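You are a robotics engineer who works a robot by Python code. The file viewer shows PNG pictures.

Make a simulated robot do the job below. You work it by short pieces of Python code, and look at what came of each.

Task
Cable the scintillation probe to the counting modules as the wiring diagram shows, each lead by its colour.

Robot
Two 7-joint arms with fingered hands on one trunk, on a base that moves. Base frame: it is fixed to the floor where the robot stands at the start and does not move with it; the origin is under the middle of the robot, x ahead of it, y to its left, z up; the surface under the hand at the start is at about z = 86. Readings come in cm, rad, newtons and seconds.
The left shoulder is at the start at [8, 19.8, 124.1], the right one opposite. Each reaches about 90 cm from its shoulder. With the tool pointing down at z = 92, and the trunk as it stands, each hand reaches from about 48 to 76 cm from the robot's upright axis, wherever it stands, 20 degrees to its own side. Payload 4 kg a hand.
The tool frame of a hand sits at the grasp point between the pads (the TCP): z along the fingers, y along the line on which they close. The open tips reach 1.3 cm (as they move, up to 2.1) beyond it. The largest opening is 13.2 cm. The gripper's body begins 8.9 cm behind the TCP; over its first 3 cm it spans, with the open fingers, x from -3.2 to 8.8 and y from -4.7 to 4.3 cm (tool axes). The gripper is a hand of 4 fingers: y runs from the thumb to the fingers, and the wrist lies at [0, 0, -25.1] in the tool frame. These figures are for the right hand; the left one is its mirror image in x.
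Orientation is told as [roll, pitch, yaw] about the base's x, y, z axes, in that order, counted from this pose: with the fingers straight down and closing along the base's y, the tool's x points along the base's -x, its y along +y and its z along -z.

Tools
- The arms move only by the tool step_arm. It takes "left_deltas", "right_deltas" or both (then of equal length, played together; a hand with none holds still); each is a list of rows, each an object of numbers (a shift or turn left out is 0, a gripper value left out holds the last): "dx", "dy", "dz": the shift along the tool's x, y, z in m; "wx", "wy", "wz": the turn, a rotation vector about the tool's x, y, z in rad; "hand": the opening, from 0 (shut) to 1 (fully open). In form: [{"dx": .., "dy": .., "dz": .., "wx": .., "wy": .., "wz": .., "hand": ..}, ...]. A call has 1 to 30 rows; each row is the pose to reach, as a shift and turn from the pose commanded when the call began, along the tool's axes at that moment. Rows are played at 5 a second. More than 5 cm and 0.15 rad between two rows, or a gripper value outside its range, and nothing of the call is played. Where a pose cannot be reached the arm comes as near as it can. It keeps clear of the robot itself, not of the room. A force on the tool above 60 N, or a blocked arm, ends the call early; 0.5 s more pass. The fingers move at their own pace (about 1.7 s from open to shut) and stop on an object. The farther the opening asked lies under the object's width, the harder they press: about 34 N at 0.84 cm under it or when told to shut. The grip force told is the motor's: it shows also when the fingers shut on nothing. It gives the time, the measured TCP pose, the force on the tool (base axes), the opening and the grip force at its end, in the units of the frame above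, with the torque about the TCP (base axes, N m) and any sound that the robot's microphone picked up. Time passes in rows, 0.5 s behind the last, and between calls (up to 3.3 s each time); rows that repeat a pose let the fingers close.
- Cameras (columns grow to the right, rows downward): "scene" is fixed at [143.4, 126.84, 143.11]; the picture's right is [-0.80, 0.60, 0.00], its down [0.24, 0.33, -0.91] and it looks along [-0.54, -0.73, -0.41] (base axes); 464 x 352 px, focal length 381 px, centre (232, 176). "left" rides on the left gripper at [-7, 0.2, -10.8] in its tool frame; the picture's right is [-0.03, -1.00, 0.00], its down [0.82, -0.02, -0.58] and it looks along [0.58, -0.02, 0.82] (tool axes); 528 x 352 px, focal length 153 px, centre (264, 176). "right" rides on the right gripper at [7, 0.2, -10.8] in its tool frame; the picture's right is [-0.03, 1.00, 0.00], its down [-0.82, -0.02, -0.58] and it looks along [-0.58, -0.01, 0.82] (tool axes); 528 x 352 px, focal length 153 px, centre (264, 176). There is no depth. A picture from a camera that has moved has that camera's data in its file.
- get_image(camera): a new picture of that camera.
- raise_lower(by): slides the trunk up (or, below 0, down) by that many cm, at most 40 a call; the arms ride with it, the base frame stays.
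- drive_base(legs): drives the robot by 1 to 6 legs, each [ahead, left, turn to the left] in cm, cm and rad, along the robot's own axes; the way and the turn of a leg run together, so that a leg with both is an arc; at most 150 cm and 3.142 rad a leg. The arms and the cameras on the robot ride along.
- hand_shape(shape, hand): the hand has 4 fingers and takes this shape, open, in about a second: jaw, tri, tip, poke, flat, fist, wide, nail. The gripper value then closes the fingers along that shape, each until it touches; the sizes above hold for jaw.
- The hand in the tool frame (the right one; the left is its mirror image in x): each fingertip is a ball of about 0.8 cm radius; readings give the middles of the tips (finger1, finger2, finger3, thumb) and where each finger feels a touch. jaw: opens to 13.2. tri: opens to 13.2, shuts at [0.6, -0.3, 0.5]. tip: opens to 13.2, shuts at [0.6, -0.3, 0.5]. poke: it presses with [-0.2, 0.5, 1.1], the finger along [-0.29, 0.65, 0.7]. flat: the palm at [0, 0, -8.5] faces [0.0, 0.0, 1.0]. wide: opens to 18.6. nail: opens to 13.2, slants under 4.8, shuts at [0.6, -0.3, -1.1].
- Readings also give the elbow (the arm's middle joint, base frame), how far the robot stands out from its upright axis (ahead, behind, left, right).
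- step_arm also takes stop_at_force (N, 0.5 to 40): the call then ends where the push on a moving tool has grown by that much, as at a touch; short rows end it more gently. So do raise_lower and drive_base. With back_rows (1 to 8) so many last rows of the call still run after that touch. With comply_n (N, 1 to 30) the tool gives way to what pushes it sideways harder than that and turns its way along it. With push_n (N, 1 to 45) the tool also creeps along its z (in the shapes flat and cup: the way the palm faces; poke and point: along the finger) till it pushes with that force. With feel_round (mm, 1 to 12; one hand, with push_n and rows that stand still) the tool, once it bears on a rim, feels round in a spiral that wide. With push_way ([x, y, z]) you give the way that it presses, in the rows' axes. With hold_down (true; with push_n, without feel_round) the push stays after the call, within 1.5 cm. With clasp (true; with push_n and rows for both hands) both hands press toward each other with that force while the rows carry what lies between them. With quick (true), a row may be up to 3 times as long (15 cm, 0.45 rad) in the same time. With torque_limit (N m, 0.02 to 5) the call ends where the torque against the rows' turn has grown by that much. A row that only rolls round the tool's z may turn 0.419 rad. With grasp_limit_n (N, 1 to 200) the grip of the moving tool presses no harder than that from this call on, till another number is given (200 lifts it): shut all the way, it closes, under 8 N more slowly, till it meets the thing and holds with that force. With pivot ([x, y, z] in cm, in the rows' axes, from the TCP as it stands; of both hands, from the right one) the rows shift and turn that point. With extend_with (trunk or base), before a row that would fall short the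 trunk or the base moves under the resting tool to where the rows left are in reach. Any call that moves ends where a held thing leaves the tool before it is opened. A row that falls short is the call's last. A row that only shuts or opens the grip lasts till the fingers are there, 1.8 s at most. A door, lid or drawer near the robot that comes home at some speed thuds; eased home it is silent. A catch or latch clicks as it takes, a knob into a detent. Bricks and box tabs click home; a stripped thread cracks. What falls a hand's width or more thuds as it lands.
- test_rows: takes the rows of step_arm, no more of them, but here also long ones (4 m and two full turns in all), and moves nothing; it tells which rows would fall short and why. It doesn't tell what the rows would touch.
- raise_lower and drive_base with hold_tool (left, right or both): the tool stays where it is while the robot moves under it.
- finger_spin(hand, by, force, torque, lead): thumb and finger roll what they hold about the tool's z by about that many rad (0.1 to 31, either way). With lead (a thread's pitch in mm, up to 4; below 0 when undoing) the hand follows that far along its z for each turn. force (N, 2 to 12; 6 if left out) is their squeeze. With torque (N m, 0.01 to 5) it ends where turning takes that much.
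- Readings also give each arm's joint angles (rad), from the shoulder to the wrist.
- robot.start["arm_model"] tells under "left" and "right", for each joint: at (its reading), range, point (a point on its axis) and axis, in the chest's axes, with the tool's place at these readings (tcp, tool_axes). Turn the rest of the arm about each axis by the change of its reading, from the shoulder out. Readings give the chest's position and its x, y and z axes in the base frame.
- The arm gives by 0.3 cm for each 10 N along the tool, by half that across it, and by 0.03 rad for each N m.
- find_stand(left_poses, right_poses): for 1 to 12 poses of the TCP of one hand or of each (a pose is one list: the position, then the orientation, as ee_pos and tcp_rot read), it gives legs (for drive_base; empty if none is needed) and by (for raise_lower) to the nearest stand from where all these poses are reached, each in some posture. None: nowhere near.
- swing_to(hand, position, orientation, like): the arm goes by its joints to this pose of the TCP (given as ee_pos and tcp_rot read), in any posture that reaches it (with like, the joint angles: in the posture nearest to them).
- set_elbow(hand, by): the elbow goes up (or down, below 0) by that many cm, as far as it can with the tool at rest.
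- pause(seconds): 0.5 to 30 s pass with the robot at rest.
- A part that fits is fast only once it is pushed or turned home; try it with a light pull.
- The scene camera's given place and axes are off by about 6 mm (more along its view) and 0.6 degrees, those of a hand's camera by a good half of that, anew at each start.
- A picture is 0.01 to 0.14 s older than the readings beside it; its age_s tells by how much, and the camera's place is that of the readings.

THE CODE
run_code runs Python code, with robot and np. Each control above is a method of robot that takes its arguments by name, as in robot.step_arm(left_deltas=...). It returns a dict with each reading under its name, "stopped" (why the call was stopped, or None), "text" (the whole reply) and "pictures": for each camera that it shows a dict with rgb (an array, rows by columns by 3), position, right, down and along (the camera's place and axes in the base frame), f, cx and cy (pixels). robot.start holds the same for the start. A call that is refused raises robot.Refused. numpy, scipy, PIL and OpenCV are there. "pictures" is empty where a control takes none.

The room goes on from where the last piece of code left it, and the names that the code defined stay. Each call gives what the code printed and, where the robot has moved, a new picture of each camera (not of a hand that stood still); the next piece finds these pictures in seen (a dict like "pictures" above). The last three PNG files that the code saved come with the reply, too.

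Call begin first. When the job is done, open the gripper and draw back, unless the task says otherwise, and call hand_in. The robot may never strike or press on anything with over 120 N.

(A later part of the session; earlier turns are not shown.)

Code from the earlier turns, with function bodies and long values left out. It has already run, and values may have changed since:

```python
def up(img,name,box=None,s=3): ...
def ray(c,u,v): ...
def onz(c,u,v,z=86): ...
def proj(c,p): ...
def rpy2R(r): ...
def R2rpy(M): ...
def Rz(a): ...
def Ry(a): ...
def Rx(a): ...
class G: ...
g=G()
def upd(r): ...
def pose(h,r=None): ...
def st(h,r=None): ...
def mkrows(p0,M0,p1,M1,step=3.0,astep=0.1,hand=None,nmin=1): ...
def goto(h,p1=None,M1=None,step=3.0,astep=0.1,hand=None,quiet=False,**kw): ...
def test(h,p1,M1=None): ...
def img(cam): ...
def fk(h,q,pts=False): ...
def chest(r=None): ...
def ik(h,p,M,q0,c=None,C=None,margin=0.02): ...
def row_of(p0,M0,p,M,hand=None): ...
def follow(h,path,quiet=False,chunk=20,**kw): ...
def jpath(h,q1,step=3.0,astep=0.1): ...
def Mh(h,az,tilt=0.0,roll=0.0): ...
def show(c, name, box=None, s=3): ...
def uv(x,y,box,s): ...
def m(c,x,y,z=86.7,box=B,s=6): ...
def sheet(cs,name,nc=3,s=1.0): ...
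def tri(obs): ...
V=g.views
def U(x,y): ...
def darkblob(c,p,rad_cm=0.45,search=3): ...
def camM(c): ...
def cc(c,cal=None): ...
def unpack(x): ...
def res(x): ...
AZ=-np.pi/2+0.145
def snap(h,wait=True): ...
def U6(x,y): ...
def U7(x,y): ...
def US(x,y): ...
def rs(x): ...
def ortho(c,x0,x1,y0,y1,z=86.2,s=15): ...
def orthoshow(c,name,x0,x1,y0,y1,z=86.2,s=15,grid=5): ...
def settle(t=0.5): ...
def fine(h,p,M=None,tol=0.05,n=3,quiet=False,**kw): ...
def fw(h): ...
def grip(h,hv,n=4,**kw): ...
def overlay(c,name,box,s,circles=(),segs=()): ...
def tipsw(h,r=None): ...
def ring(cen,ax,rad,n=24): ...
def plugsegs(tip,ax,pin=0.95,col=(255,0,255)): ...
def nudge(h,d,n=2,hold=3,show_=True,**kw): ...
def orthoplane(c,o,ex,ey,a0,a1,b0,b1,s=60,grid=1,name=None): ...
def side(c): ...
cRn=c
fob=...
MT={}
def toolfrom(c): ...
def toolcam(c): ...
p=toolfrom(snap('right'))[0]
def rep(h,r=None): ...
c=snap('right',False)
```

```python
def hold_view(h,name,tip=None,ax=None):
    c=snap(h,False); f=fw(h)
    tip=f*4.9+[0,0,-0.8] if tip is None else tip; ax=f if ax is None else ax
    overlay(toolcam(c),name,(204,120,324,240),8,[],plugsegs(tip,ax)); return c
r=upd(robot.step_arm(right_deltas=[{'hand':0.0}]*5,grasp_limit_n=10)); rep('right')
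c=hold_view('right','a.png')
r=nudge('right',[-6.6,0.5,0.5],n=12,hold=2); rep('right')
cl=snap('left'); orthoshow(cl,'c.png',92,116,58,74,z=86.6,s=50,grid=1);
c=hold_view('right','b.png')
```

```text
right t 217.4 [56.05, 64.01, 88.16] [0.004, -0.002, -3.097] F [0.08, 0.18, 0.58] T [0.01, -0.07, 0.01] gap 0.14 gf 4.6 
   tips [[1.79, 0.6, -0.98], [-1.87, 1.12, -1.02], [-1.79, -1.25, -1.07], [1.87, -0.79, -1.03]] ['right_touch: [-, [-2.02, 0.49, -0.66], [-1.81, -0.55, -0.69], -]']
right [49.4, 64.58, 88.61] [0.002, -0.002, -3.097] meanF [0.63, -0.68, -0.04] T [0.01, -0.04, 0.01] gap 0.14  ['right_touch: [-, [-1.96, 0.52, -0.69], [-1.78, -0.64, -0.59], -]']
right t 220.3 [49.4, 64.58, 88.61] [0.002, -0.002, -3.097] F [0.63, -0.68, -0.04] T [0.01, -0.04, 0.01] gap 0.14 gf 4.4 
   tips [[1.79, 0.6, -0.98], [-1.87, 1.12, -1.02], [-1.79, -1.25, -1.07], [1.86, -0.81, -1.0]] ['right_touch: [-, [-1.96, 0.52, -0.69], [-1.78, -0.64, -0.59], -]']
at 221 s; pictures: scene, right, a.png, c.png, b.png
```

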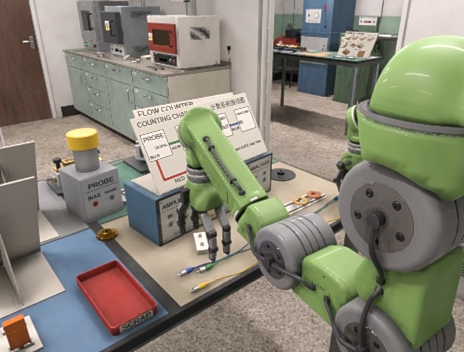

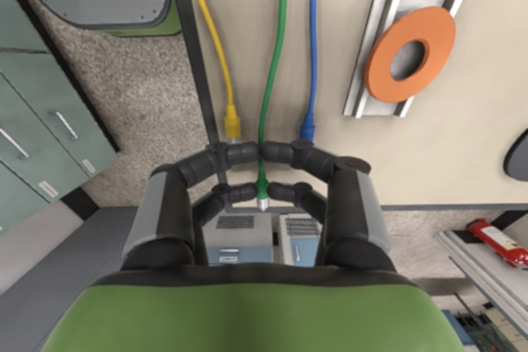

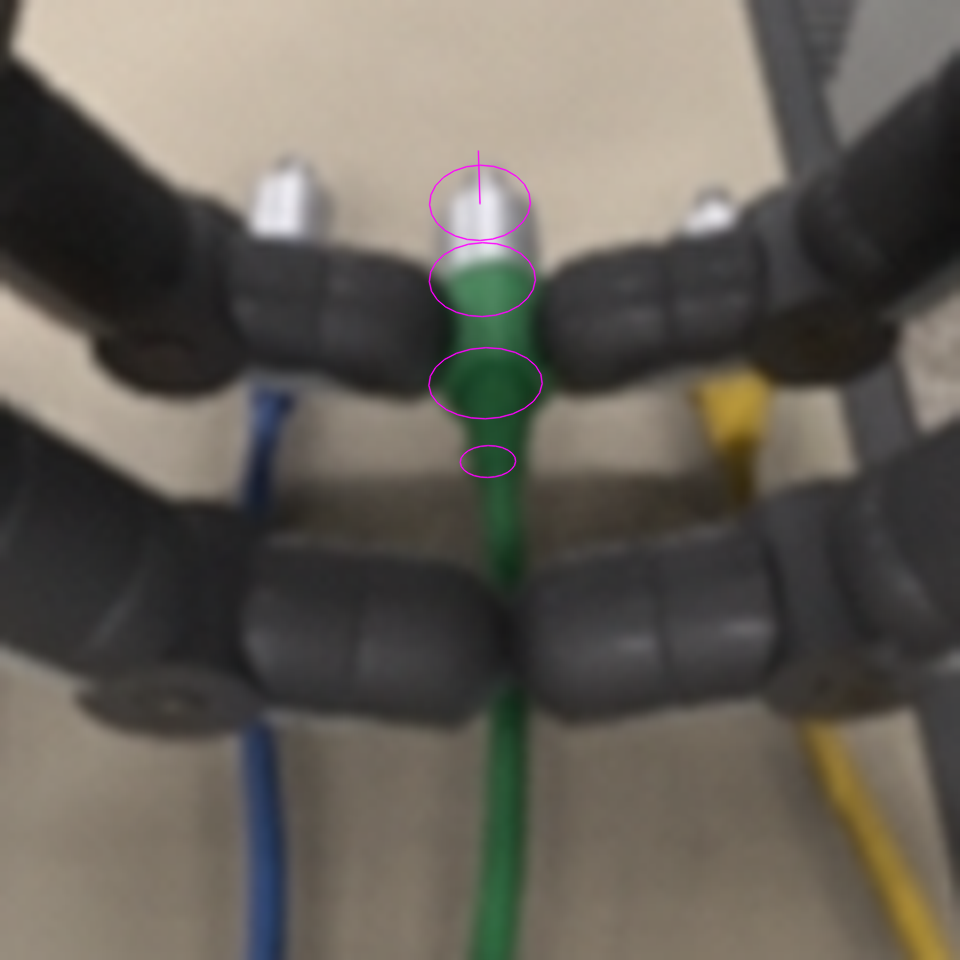

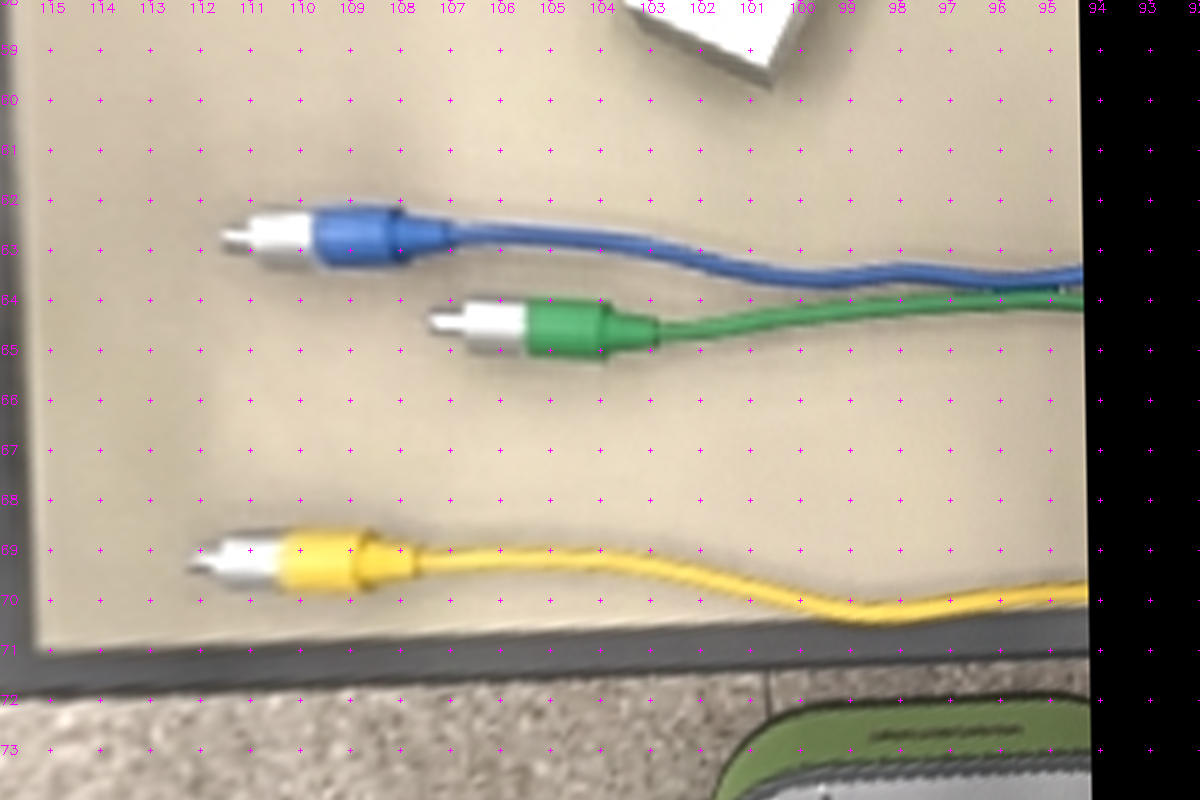

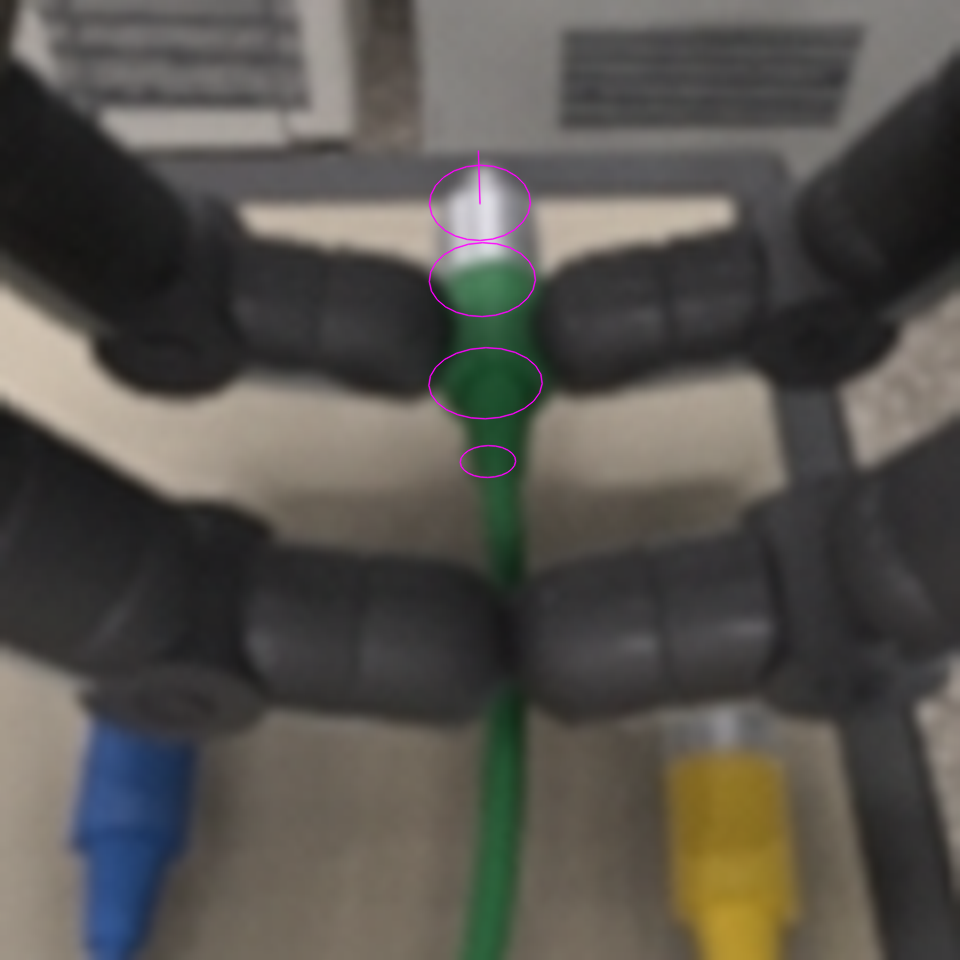

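```python
def tcp_for(h,M,pt_tool,pt_world): return np.array(pt_world,float)-M@np.array(pt_tool,float)
Mt=Mh('left',-0.03,-0.25)
pa=tcp_for('left',Mt,[1.8,0,0.5],[105.2,64.5,87.35])
print(pa,ik('left',pa,Mt,g.last['left_joint angles']))
r=goto('left',pa+[0,0,4],Mt,hand=0.115)
settle(); r=goto('left',pa+[0,0,1.0],Mt,step=1)
c=snap('left'); print(toolfrom(c)[0]); show(c,'a.png',(184,110,344,260),6)
p=toolfrom(c)[0]
r=nudge('left',pa-p,n=4,hold=3); rep('left')
```

```text
[103.58038872  64.54860292  88.27978334] (array([-0.02025559,  0.0332614 ,  1.07041947,  0.85821923,  2.37190605,
        2.57492635,  2.14547209]), np.float64(3.09416754232669e-05))
left t 222.2 p [103.51, 64.61, 92.28] rot [0.002, -0.253, 3.114] F [-0.1, 0.7, 0.0] T [-0.03, 0.02, 0.01] gap 4.91 gf 0.1 stop None
  err [-0.07  0.06  0.  ] 0.005 q [-0.028, 0.0, 1.281, 0.719, 2.314, 2.649, 2.103]
left t 224.3 p [103.56, 64.58, 89.11] rot [0.001, -0.251, 3.114] F [-0.2, -0.5, -0.3] T [0.0, -0.01, 0.01] gap 1.5 gf 0.1 stop None
  err [-0.02  0.03 -0.17] 0.003 q [-0.024, 0.0, 1.166, 0.796, 2.381, 2.562, 2.161]
[103.51663073  64.59375055  89.21334397]
left [103.62, 64.57, 88.27] [0.002, -0.251, 3.114] meanF [-0.06, -0.06, 0.33] T [-0.02, 0.0, 0.02] gap 1.5  ['right_touch: [-, [-1.97, 0.45, -0.66], [-1.83, -0.63, -0.76], -]']
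left t 226.4 [103.62, 64.57, 88.27] [0.002, -0.251, 3.114] F [-0.06, -0.06, 0.33] T [-0.02, 0.0, 0.02] gap 1.5 gf 0.0 
   tips [[-1.78, 1.52, 0.53], [1.78, 1.41, 0.5], [1.81, -1.55, 0.49], [-1.84, -1.61, 0.51]] ['right_touch: [-, [-1.97, 0.45, -0.66], [-1.83, -0.63, -0.76], -]']
at 226 s; pictures: scene, left, a.png
```

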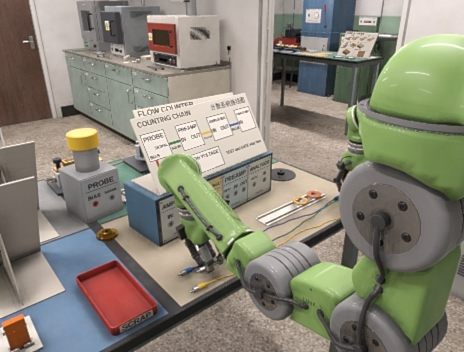

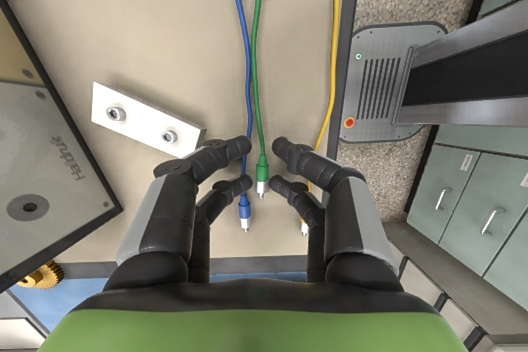

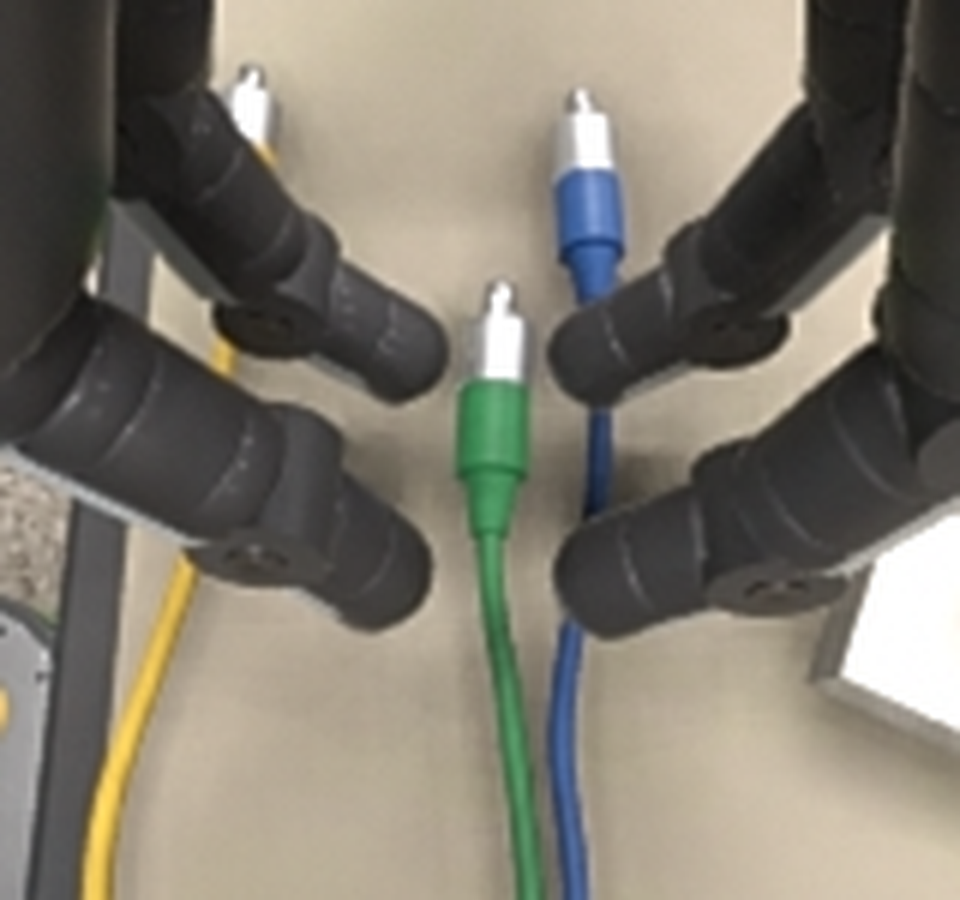

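```python
r=nudge('left',[-0.3,0.7,0],n=3,hold=0)
r=nudge('left',[0,1.4,-0.35],n=6,hold=2)
r=nudge('left',[0,-0.15,0],n=1,hold=1)
r=goto('left',pose('left')[0]+[0,0,7],None,quiet=True)
r=goto('left',[102.6,66.3,95],Mh('left',0.0),quiet=True)
r=upd(robot.hand_shape(shape='nail',hand='left')); r=grip('left',0.135,n=3)
r=goto('left',[102.6,66.3,90.5],Mh('left',0.0),quiet=True)
cl=snap('left'); orthoshow(cl,'c.png',94,114,58,74,z=86.6,s=60,grid=1);
```

```text
left [103.28, 65.28, 88.29] [0.002, -0.251, 3.114] meanF None T [-0.03, 0.01, 0.01] gap 1.51  ['left_touch: [-, [2.04, 0.96, 1.05], -, -]', 'right_touch: [-, [-2.06, 0.5, -0.73], [-1.78, -0.53, -0.7], -]']
left [103.39, 66.61, 88.1] [0.002, -0.251, 3.114] meanF [0.68, -0.27, 0.22] T [0.0, 0.0, 0.02] gap 1.51  ['right_touch: [-, [-1.99, 0.53, -0.66], [-1.86, -0.55, -0.75], -]']
left [103.62, 66.61, 87.99] [0.002, -0.251, 3.114] meanF None T [0.0, 0.02, 0.03] gap 1.51  ['right_touch: [-, [-1.98, 0.52, -0.65], [-1.82, -0.62, -0.69], -]']
left t 237.2 p [102.4, 66.32, 95.04] rot [-0.002, 0.002, 3.142] F [-0.5, 0.8, 0.1] T [-0.01, 0.03, 0.0] gap 1.65 gf 0.0 stop None
  tips [[-1.75, 1.62, -1.02], [1.8, 1.58, -1.1], [1.84, -1.62, -1.03], [-1.84, -1.69, -0.91]] ['right_touch: [-, [-1.94, 0.51, -0.69], [-1.86, -0.71, -0.71], -]']
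at 239 s; pictures: scene, left, c.png
```

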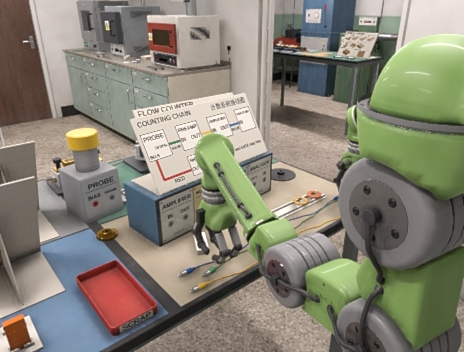

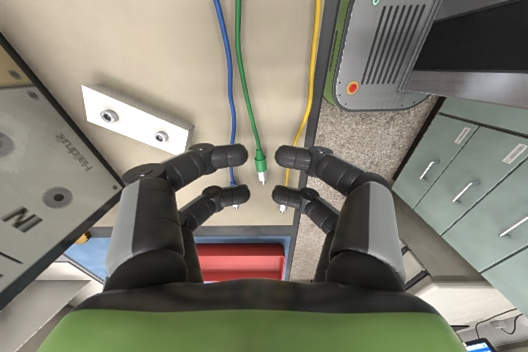

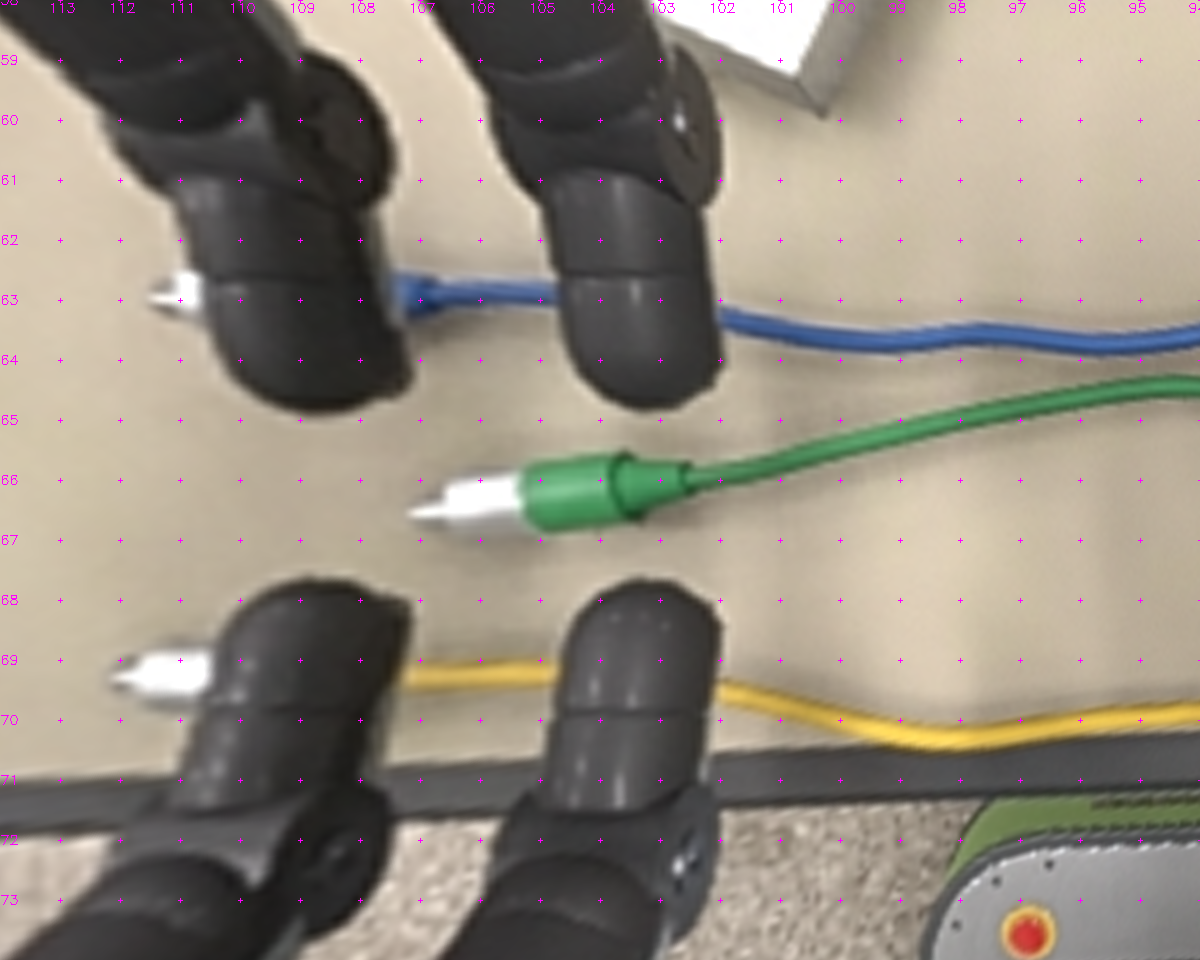

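```python
def mv(h,p,M=None,**kw):
    # move by the mean of both pose sources
    c=snap(h); pc,Mc=toolfrom(c); pr,Mr=pose(h); pm=(pc+pr)/2
    r=goto(h,pr+(np.array(p)-pm),M,quiet=True,**kw); return r
mv('left',[102.3,66.2,86.5],Mh('left',0.04),step=1.5)
c=snap('left'); print(toolfrom(c)[0]); rep('left')
overlay(toolcam(c),'a.png',(184,110,344,260),7,[(q,0.8,(0,255,255)) for q in g.last['left_fingertips']],plugsegs([4.9,0,86.5-86.6],[1,0,0]));
```

```text
[102.1074281   66.28479491  86.46707169]
left t 240.6 [102.34, 66.31, 86.51] [0.004, -0.003, -3.102] F [0.01, 0.02, -0.19] T [0.04, 0.05, -0.05] gap 1.72 gf 0.1 
   tips [[-1.84, 1.66, -1.07], [1.8, 1.58, -1.1], [1.76, -1.62, -1.12], [-1.84, -1.69, -0.91]] ['right_touch: [-, [-1.93, 0.54, -0.74], [-1.74, -0.61, -0.68], -]']
at 241 s; pictures: scene, left, a.png
```

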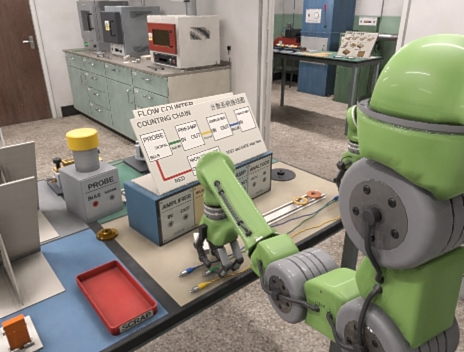

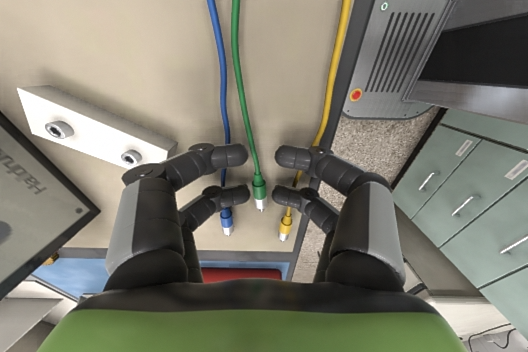

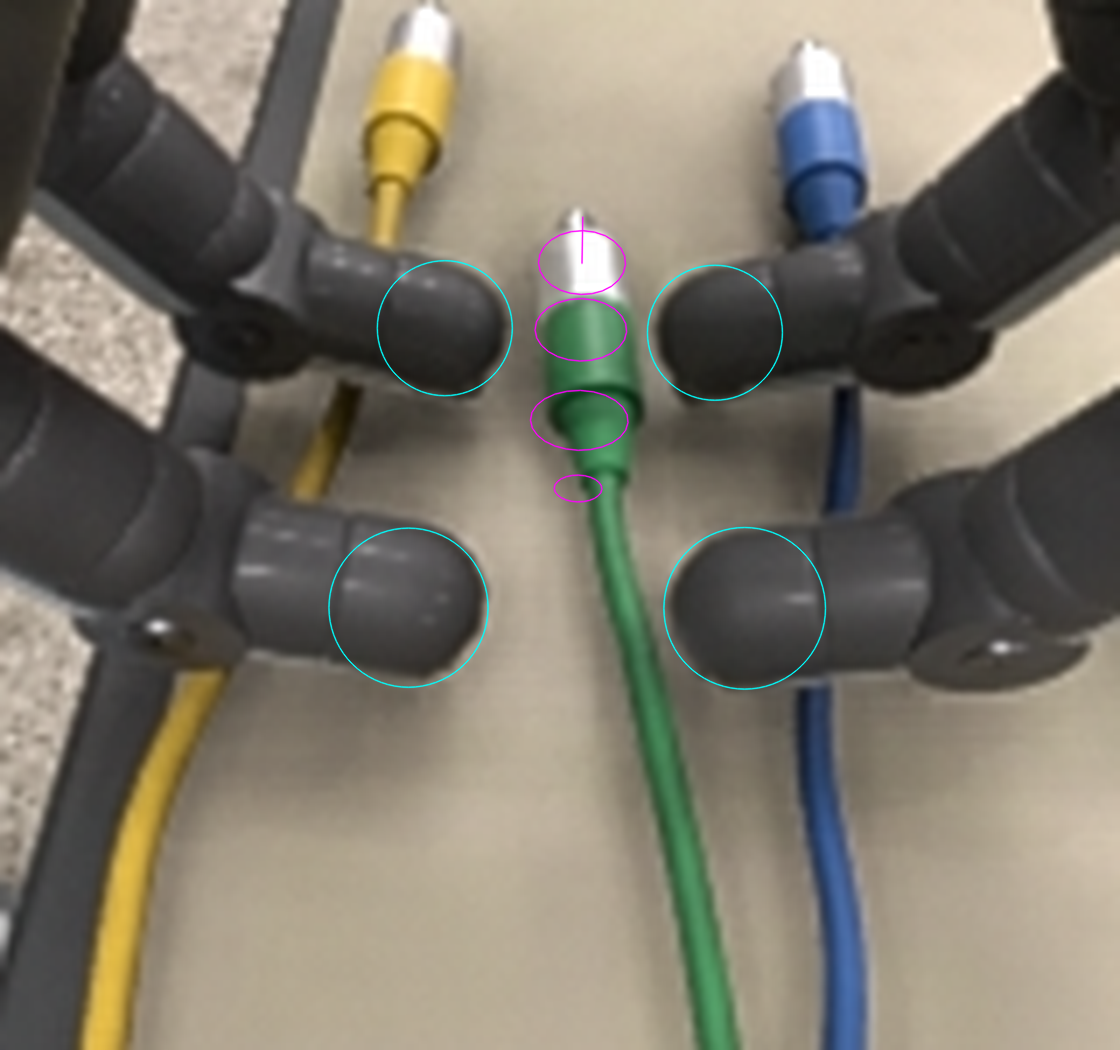

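```python
def rep(h,r=None):
    r=r or g.last
    print(h,'t',r['time'],r[h+'_ee_pos'],r[h+'_tcp_rot'],'F',r.get(h+'_mean force',r[h+'_contact_force']),'T',r[h+'_wrist_torque'],'gap',r[h+'_finger_gap'],'gf',r[h+'_grasp_force'],r['stopped'] or '')
    print('   tips',r[h+'_fingertips'],r.get(h+'_touch'),extra(r))
def extra(r):
    known=('left_','right_','time:','trunk travel','robot x','stands out','chest ','left joints','right joints')
    return [l for l in r['text'].split('\n') if not l.startswith(known)]
def nudge(h,d,n=2,hold=3,show_=True,**kw):
    p0,M0=pose(h); rows=mkrows(p0,M0,p0+np.array(d,float),M0,nmin=n); rows+= [dict(rows[-1]) for _ in range(hold)]
    r=upd(robot.step_arm(**{h+'_deltas':rows},**kw))
    if show_: print(h,r[h+'_ee_pos'],'F',r.get(h+'_mean force',r[h+'_contact_force']),'T',r[h+'_wrist_torque'],'gap',r[h+'_finger_gap'],r.get(h+'_touch'),extra(r))
    return r
def nailgrab(h,lift=2.4):
    upd(robot.step_arm(**{h+'_deltas':[{}]*8},push_n=3.5)); rep(h)
    upd(robot.step_arm(**{h+'_deltas':[{'hand':0.0}]*6},push_n=3,grasp_limit_n=5)); rep(h)
    nudge(h,[0,0,lift],n=3,hold=3)
    upd(robot.step_arm(**{h+'_deltas':[{'hand':0.0}]*5},grasp_limit_n=10)); rep(h)
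nudge('left',[0.1,-0.12,-0.45],hold=2)
nailgrab('left')
c=hold_view('left','a.png')
```

```text
left [102.61, 66.06, 86.11] F [0.19, -0.29, -0.02] T [0.01, 0.04, 0.01] gap 1.72 None []
left t 243.2 [102.52, 66.11, 85.67] [0.006, -0.004, -3.102] F [0.36, 0.2, 2.4] T [-0.01, 0.01, -0.02] gap 1.72 gf 0.1 
   tips [[-1.84, 1.66, -1.07], [1.8, 1.58, -1.1], [1.76, -1.62, -1.12], [-1.88, -1.68, -1.12]] [None, None, [1.92, -1.7, -0.27], [-2.01, -1.59, -0.34]] []
left t 244.9 [102.47, 66.15, 85.68] [0.004, -0.004, -3.102] F [0.0, -0.19, 3.28] T [-0.02, 0.02, 0.01] gap 0.24 gf 5.4 
   tips [[-1.71, 0.7, -1.0], [1.75, 1.16, -1.05], [1.78, -1.19, -1.07], [-1.68, -0.7, -1.05]] [[-1.84, 0.72, -0.31], [1.8, 0.62, -1.04], [1.88, -0.58, -1.13], None] []
left [102.59, 66.19, 88.14] F [-0.07, 0.3, -0.5] T [-0.02, 0.0, 0.0] gap 0.15 [None, [1.73, 0.57, -0.91], [1.9, -0.55, -0.99], None] []
left t 247.4 [102.58, 66.19, 88.14] [0.004, -0.003, -3.102] F [-0.35, -0.26, -0.36] T [-0.01, 0.0, 0.01] gap 0.18 gf 9.9 
   tips [[-1.79, 0.59, -1.14], [1.85, 1.08, -1.17], [1.77, -1.07, -1.18], [-1.72, -0.71, -1.15]] [None, [1.86, 0.62, -0.97], [1.87, -0.59, -1.07], None] []
at 247 s; pictures: scene, left, a.png
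```

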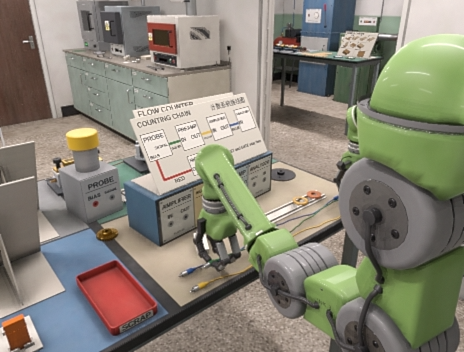

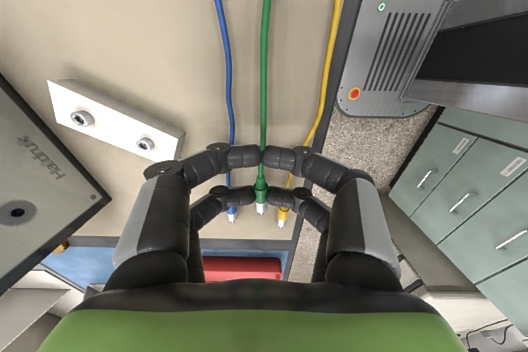

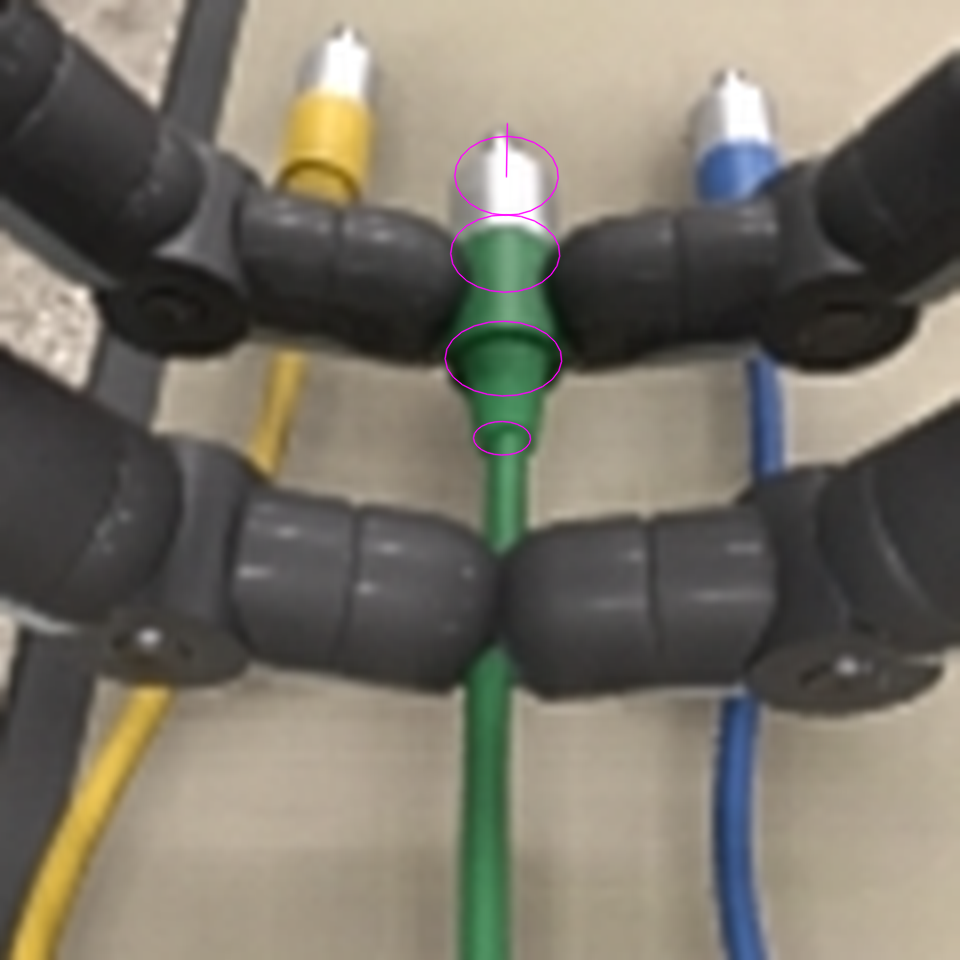

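```python
def goto2(pl=None,Ml=None,pr=None,Mr=None,step=2.5,astep=0.09,quiet=False,**kw):
    tg={}
    for h,p,M in (('left',pl,Ml),('right',pr,Mr)):
        p0,M0=pose(h); tg[h]=(p0 if p is None else np.array(p,float),M0 if M is None else M)
    for it in range(4):
        n=max(len(mkrows(*pose(h),*tg[h],step,astep)) for h in tg)
        rows={h+'_deltas':mkrows(*pose(h),*tg[h],step,astep,nmin=n)[:30] for h in tg}
        r=upd(robot.step_arm(**rows,**kw))
        if r['stopped'] or n<=30 or any('reach' in l for l in extra(r)): break
    if not quiet:
        for h in tg: print(h,r[h+'_ee_pos'],r[h+'_tcp_rot'],'err',(pose(h)[0]-tg[h][0]).round(1),'F',r[h+'_contact_force'],'gf',r[h+'_grasp_force'],'q',r[h+'_joint angles'])
        print(extra(r))
    return r
r=goto2([101,66,95],None,[52,64.5,95],None,step=1.5)
r=upd(robot.raise_lower(by=16.5)); print(r['chest position'],extra(r)); rep('left'); rep('right')
```

```text
left [101.0, 66.0, 94.92] [0.006, -0.003, -3.102] err [ 0.   0.  -0.1] F [-0.2, -0.1, 0.2] gf 10.6 q [-0.218, -0.026, 1.415, 0.661, 1.908, 2.798, 2.117]
right [52.0, 64.41, 95.09] [0.004, -0.002, -3.097] err [ 0.  -0.1  0.1] F [-1.2, 0.7, 0.2] gf 4.3 q [0.419, 0.082, 1.403, 0.517, 2.033, 2.653, 1.618]
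[]
[88.58, 117.83, 141.65] []
left t 251.5 [101.17, 65.82, 111.2] [0.004, -0.003, -3.102] F [0.4, 0.6, -0.5] T [0.0, 0.04, 0.01] gap 0.18 gf 10.2 
   tips [[-1.79, 0.59, -1.14], [1.85, 1.08, -1.17], [1.77, -1.07, -1.18], [-1.72, -0.71, -1.15]] [None, [1.79, 0.56, -0.92], [1.91, -0.61, -1.01], None] []
right t 251.5 [52.01, 64.51, 111.46] [0.002, -0.002, -3.097] F [0.9, 0.0, 0.0] T [0.01, 0.03, 0.0] gap 0.15 gf 4.6 
   tips [[1.79, 0.6, -0.98], [-1.87, 1.12, -1.02], [-1.79, -1.25, -1.07], [1.86, -0.81, -1.0]] [None, [-2.0, 0.54, -0.71], [-1.79, -0.61, -0.75], None] []
at 251 s; pictures: scene, right, left
```

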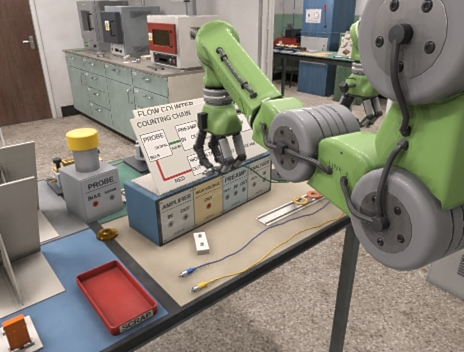

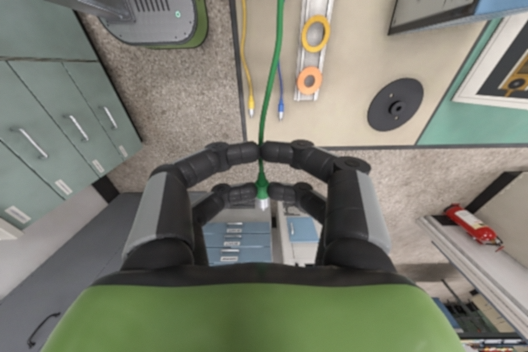

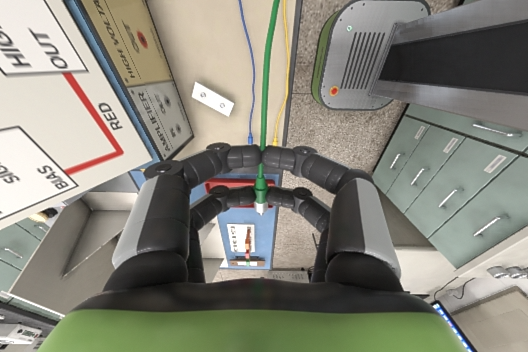

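```python
r=goto2([99,62,113],Mh('left',AZ,0.05),[68,62,114],Mh('right',AZ,0.0))
print(ik('left',[83,62,110],Mh('left',AZ-np.pi/2,0.55),g.last['left_joint angles']))
r=goto('left',[92,63,112],Mh('left',AZ-1.0,0.3))
r=goto('left',[83,63,110],Mh('left',AZ-np.pi/2,0.55))
c=snap('left'); cr=snap('right',False)
show(c,'a.png',(194,60,334,170),9)
```

```text
left [99.06, 61.98, 113.1] [-0.001, 0.045, 1.713] err [ 0.1 -0.   0.1] F [0.6, -0.1, -1.0] gf 10.1 q [-0.257, 0.18, 1.559, 0.215, 2.173, 2.456, 0.962]
right [68.27, 61.9, 114.3] [0.001, 0.004, -1.423] err [ 0.3 -0.1  0.3] F [-0.3, 0.1, -0.8] gf 4.5 q [0.075, 0.11, 1.653, 0.225, 2.051, 2.634, 0.307]
[]
(array([-0.30839826,  0.22885225,  0.87358809,  0.97198202,  2.84234   ,
        2.26505873, -0.22045568]), np.float64(0.00012594187905729862))
left t 258.3 p [91.9, 63.19, 112.03] rot [0.002, 0.305, 0.714] F [0.6, -0.3, -0.2] T [-0.03, 0.01, -0.02] gap 0.17 gf 10.1 stop None
  err [-0.1   0.19  0.03] 0.006 q [-0.307, -0.106, 1.644, 0.478, 2.545, 2.19, 0.257]
left t 260.2 p [82.97, 62.8, 109.98] rot [-0.004, 0.547, 0.143] F [0.4, 0.2, -2.2] T [-0.01, -0.01, 0.03] gap 0.17 gf 9.8 stop None
  err [-0.03 -0.2  -0.02] 0.005 q [-0.323, 0.093, 1.168, 0.768, 2.876, 2.183, -0.185]
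at 261 s; pictures: scene, right, left, a.png
```

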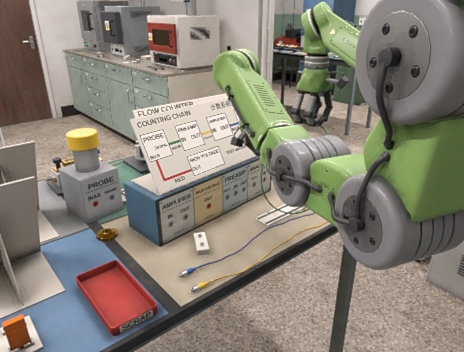

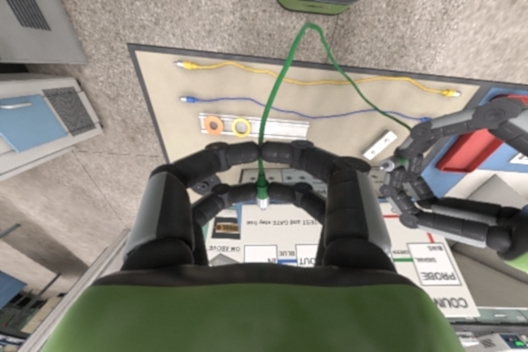

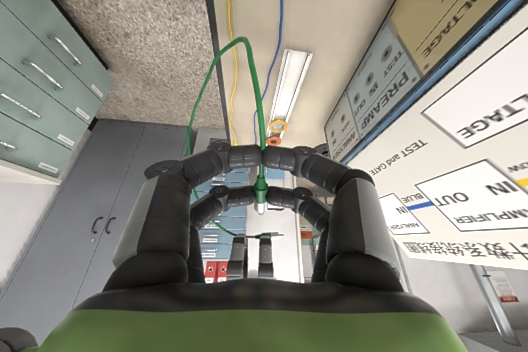

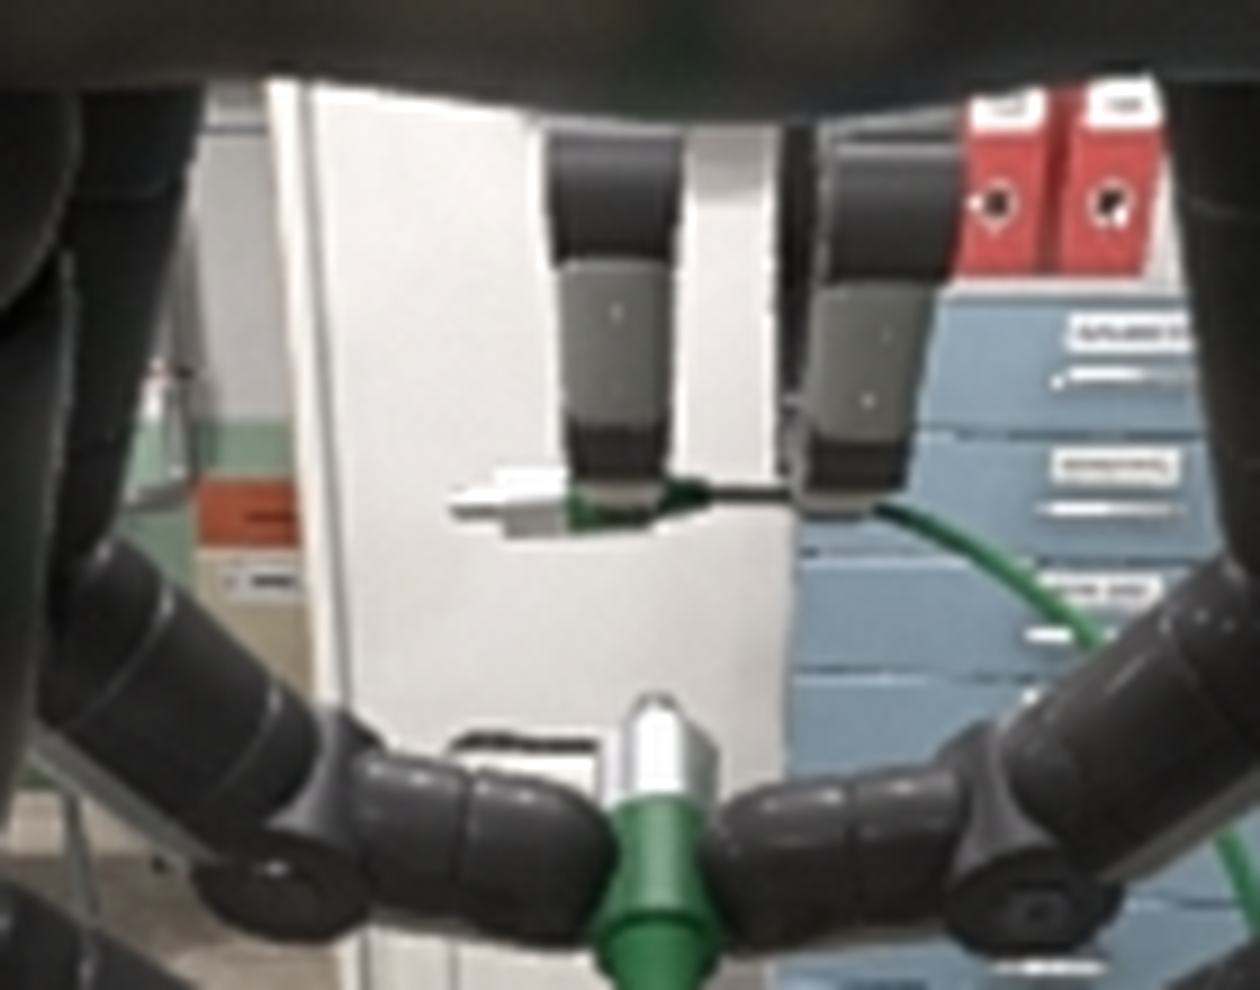

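```python
def sideview(cobs,h,name,ch=None):
    p,M=pose(h)
    if ch is not None: p=(p+toolfrom(ch)[0])/2
    return orthoplane(cobs,p,M@fw(h),M[:,2],-4,7,-4,2,s=110,grid=0.5,name=name)
sideview(c,'right','a.png',cr); print(toolfrom(cr)[0],pose('right')[0],toolfrom(c)[0],pose('left')[0]); rep('right')
hold_view('right','b.png')
```

```text
[ 68.22596159  61.89180756 114.26956757] [ 68.21  61.97 114.29] [ 82.91832402  62.81512564 109.91770474] [ 82.99  62.85 109.99]
right t 261.0 [68.21, 61.97, 114.29] [0.0, 0.002, -1.427] F [0.4, -0.33, -0.44] T [-0.02, -0.01, 0.03] gap 0.15 gf 4.5 
   tips [[1.79, 0.6, -0.98], [-1.87, 1.12, -1.02], [-1.79, -1.25, -1.07], [1.86, -0.81, -1.0]] [None, [-1.96, 0.48, -0.72], [-1.8, -0.61, -0.7], None] []
at 261 s; pictures: a.png, b.png
```

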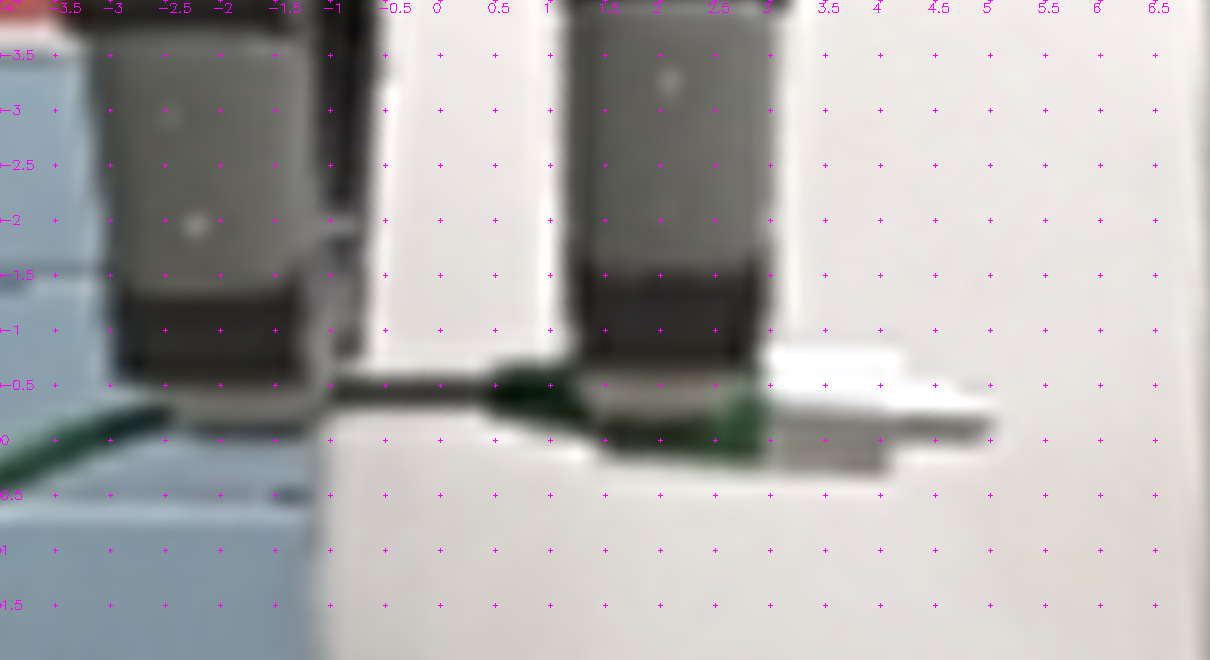

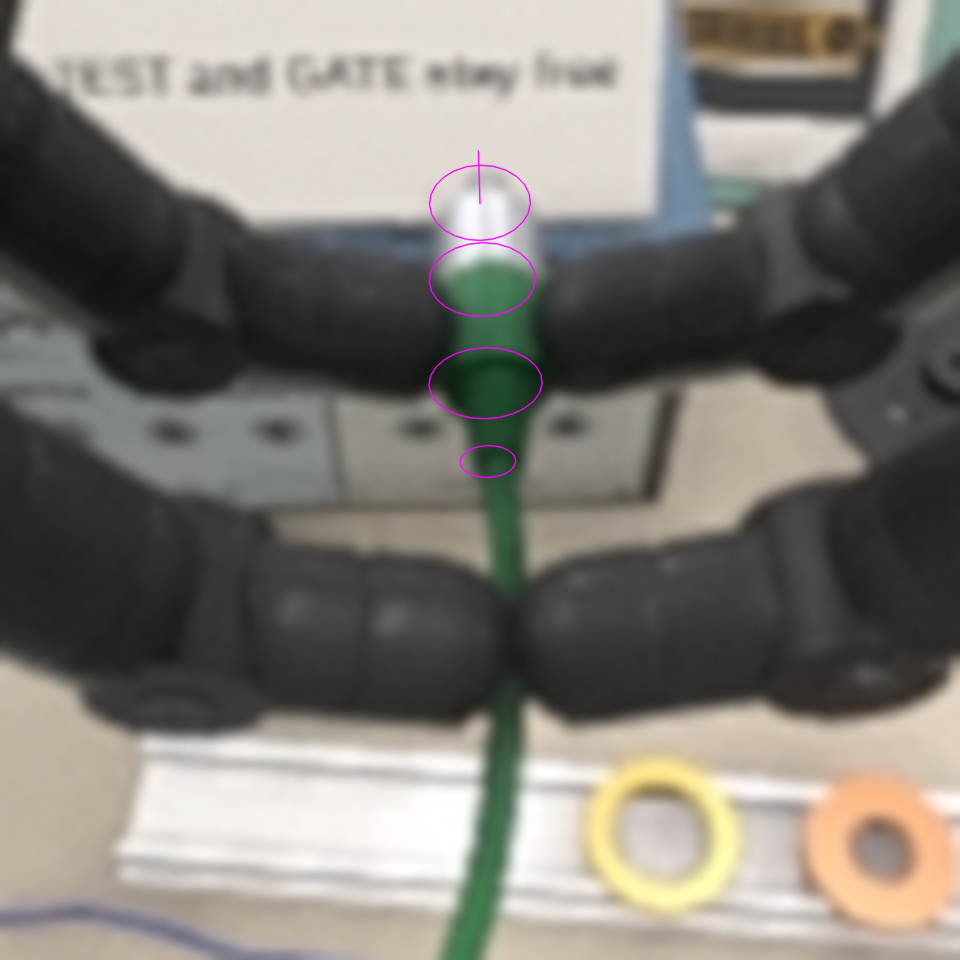

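```python
def reach(h,p,M,dz=0,q0=None):
    c,C=chest(); q0=np.array(g.last[h+'_joint angles']) if q0 is None else q0
    q,e=ik(h,p,M,q0,c+[0,0,dz],C,margin=0.0); return q.round(2),round(e,2)
for dz in (0,-5,-10):
    print(dz,reach('right',[88.5,54,85.7],Mh('right',AZ),dz),reach('right',[80,51,91],Mh('right',AZ),dz),reach('left',[110,64,114],Mh('left',-0.7,0.45),dz))
r=goto('left',[97,64,113],Mh('left',AZ-0.4,0.35),quiet=True)
r=goto2([110,64,116],Mh('left',-0.9,0.45),[84,58,110],None)
r=upd(robot.raise_lower(by=-6)); print(r['chest position'])
r=goto2([112,64,116],Mh('left',-0.7,0.55),[88.5,54.5,93],None,step=1.5)
```

```text
0 (array([-0.29,  1.11, -0.21,  0.33,  2.72,  1.44,  1.35]), np.float64(0.48)) (array([-0.14,  0.9 ,  0.2 ,  0.28,  2.64,  1.67,  1.11]), np.float64(0.0)) (array([-0.22, -0.14,  1.32,  1.07,  1.65,  2.61,  1.32]), np.float64(0.0))
-5 (array([-0.29,  0.82,  0.3 ,  0.29,  2.63,  1.69,  1.25]), np.float64(0.0)) (array([-0.14,  0.78,  0.47,  0.28,  2.55,  1.85,  1.02]), np.float64(0.0)) (array([-0.22, -0.11,  1.52,  0.88,  1.56,  2.71,  1.22]), np.float64(0.0))
-10 (array([-0.29,  0.72,  0.53,  0.29,  2.54,  1.87,  1.17]), np.float64(0.0)) (array([-0.14,  0.74,  0.62,  0.28,  2.47,  2.02,  0.94]), np.float64(0.0)) (array([-0.22, -0.02,  1.66,  0.7 ,  1.41,  2.86,  1.05]), np.float64(0.02))
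left [110.07, 63.79, 116.16] [-0.013, 0.455, 2.241] err [ 0.1 -0.2  0.2] F [0.3, 0.2, -0.1] gf 10.4 q [-0.202, -0.201, 1.442, 1.052, 1.751, 2.555, 1.173]
right [84.03, 57.9, 109.95] [0.005, 0.0, -1.426] err [ 0.  -0.1 -0. ] F [0.4, 0.9, -0.9] gf 4.6 q [-0.225, 0.386, 1.154, 0.408, 2.138, 2.532, 0.691]
[]
[88.82, 117.96, 134.15]
left [112.01, 63.86, 115.72] [-0.001, 0.545, 2.437] err [ 0.  -0.1 -0.3] F [0.1, 0.1, 0.5] gf 10.3 q [-0.227, -0.136, 1.545, 0.951, 1.492, 2.677, 1.18]
right [88.52, 54.46, 92.93] [0.003, 0.002, -1.426] err [ 0.  -0.  -0.1] F [-0.5, -0.4, -0.1] gf 4.4 q [-0.284, 0.639, 0.553, 0.513, 2.424, 2.107, 1.038]
[]
at 272 s; pictures: scene, right, left
```

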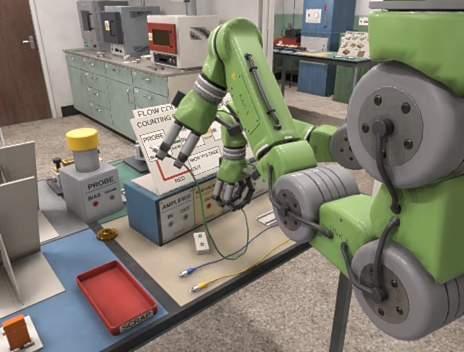

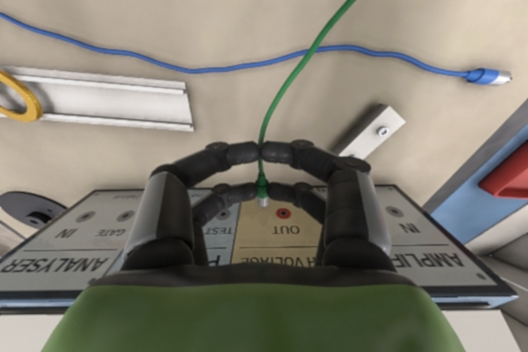

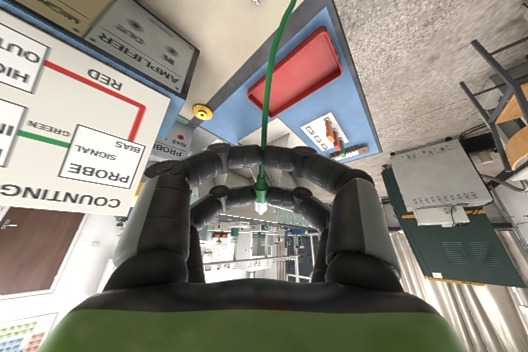

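```python
r=goto('right',[88.5,54.5,87.2],None,step=1.5)
nudge('right',[0,0,-0.85],n=4,hold=3)
r=upd(robot.step_arm(right_deltas=[{'hand':0.12}]*4)); rep('right')
nudge('right',[0,0,-0.45],n=2,hold=3)
c=hold_view('right','a.png',[-4.9,0,-0.8])
```

```text
right t 272.9 p [88.3, 54.47, 87.27] rot [0.005, 0.002, -1.426] F [0.6, -0.7, -0.5] T [-0.03, -0.02, 0.03] gap 0.14 gf 4.6 stop None
  err [-0.2  -0.03  0.07] 0.002 q [-0.284, 0.686, 0.375, 0.513, 2.529, 1.913, 1.141]
right [88.37, 54.51, 86.36] F [-0.16, 0.08, -0.04] T [-0.01, -0.01, -0.01] gap 0.14 [None, [-1.67, 0.48, -0.52], [-1.73, -0.59, -0.51], None] []
right t 276.2 [88.38, 54.51, 86.37] [0.005, 0.0, -1.426] F [-0.41, 0.19, -0.08] T [-0.01, 0.01, -0.03] gap 1.45 gf 0.1 
   tips [[1.76, 1.59, -1.03], [-1.76, 1.59, -1.12], [-1.79, -1.59, -1.13], [1.84, -1.6, -1.12]] None []
right [88.43, 54.58, 85.93] F [0.12, -0.09, -0.32] T [0.0, 0.02, 0.02] gap 1.45 None []
at 277 s; pictures: scene, right, a.png
```

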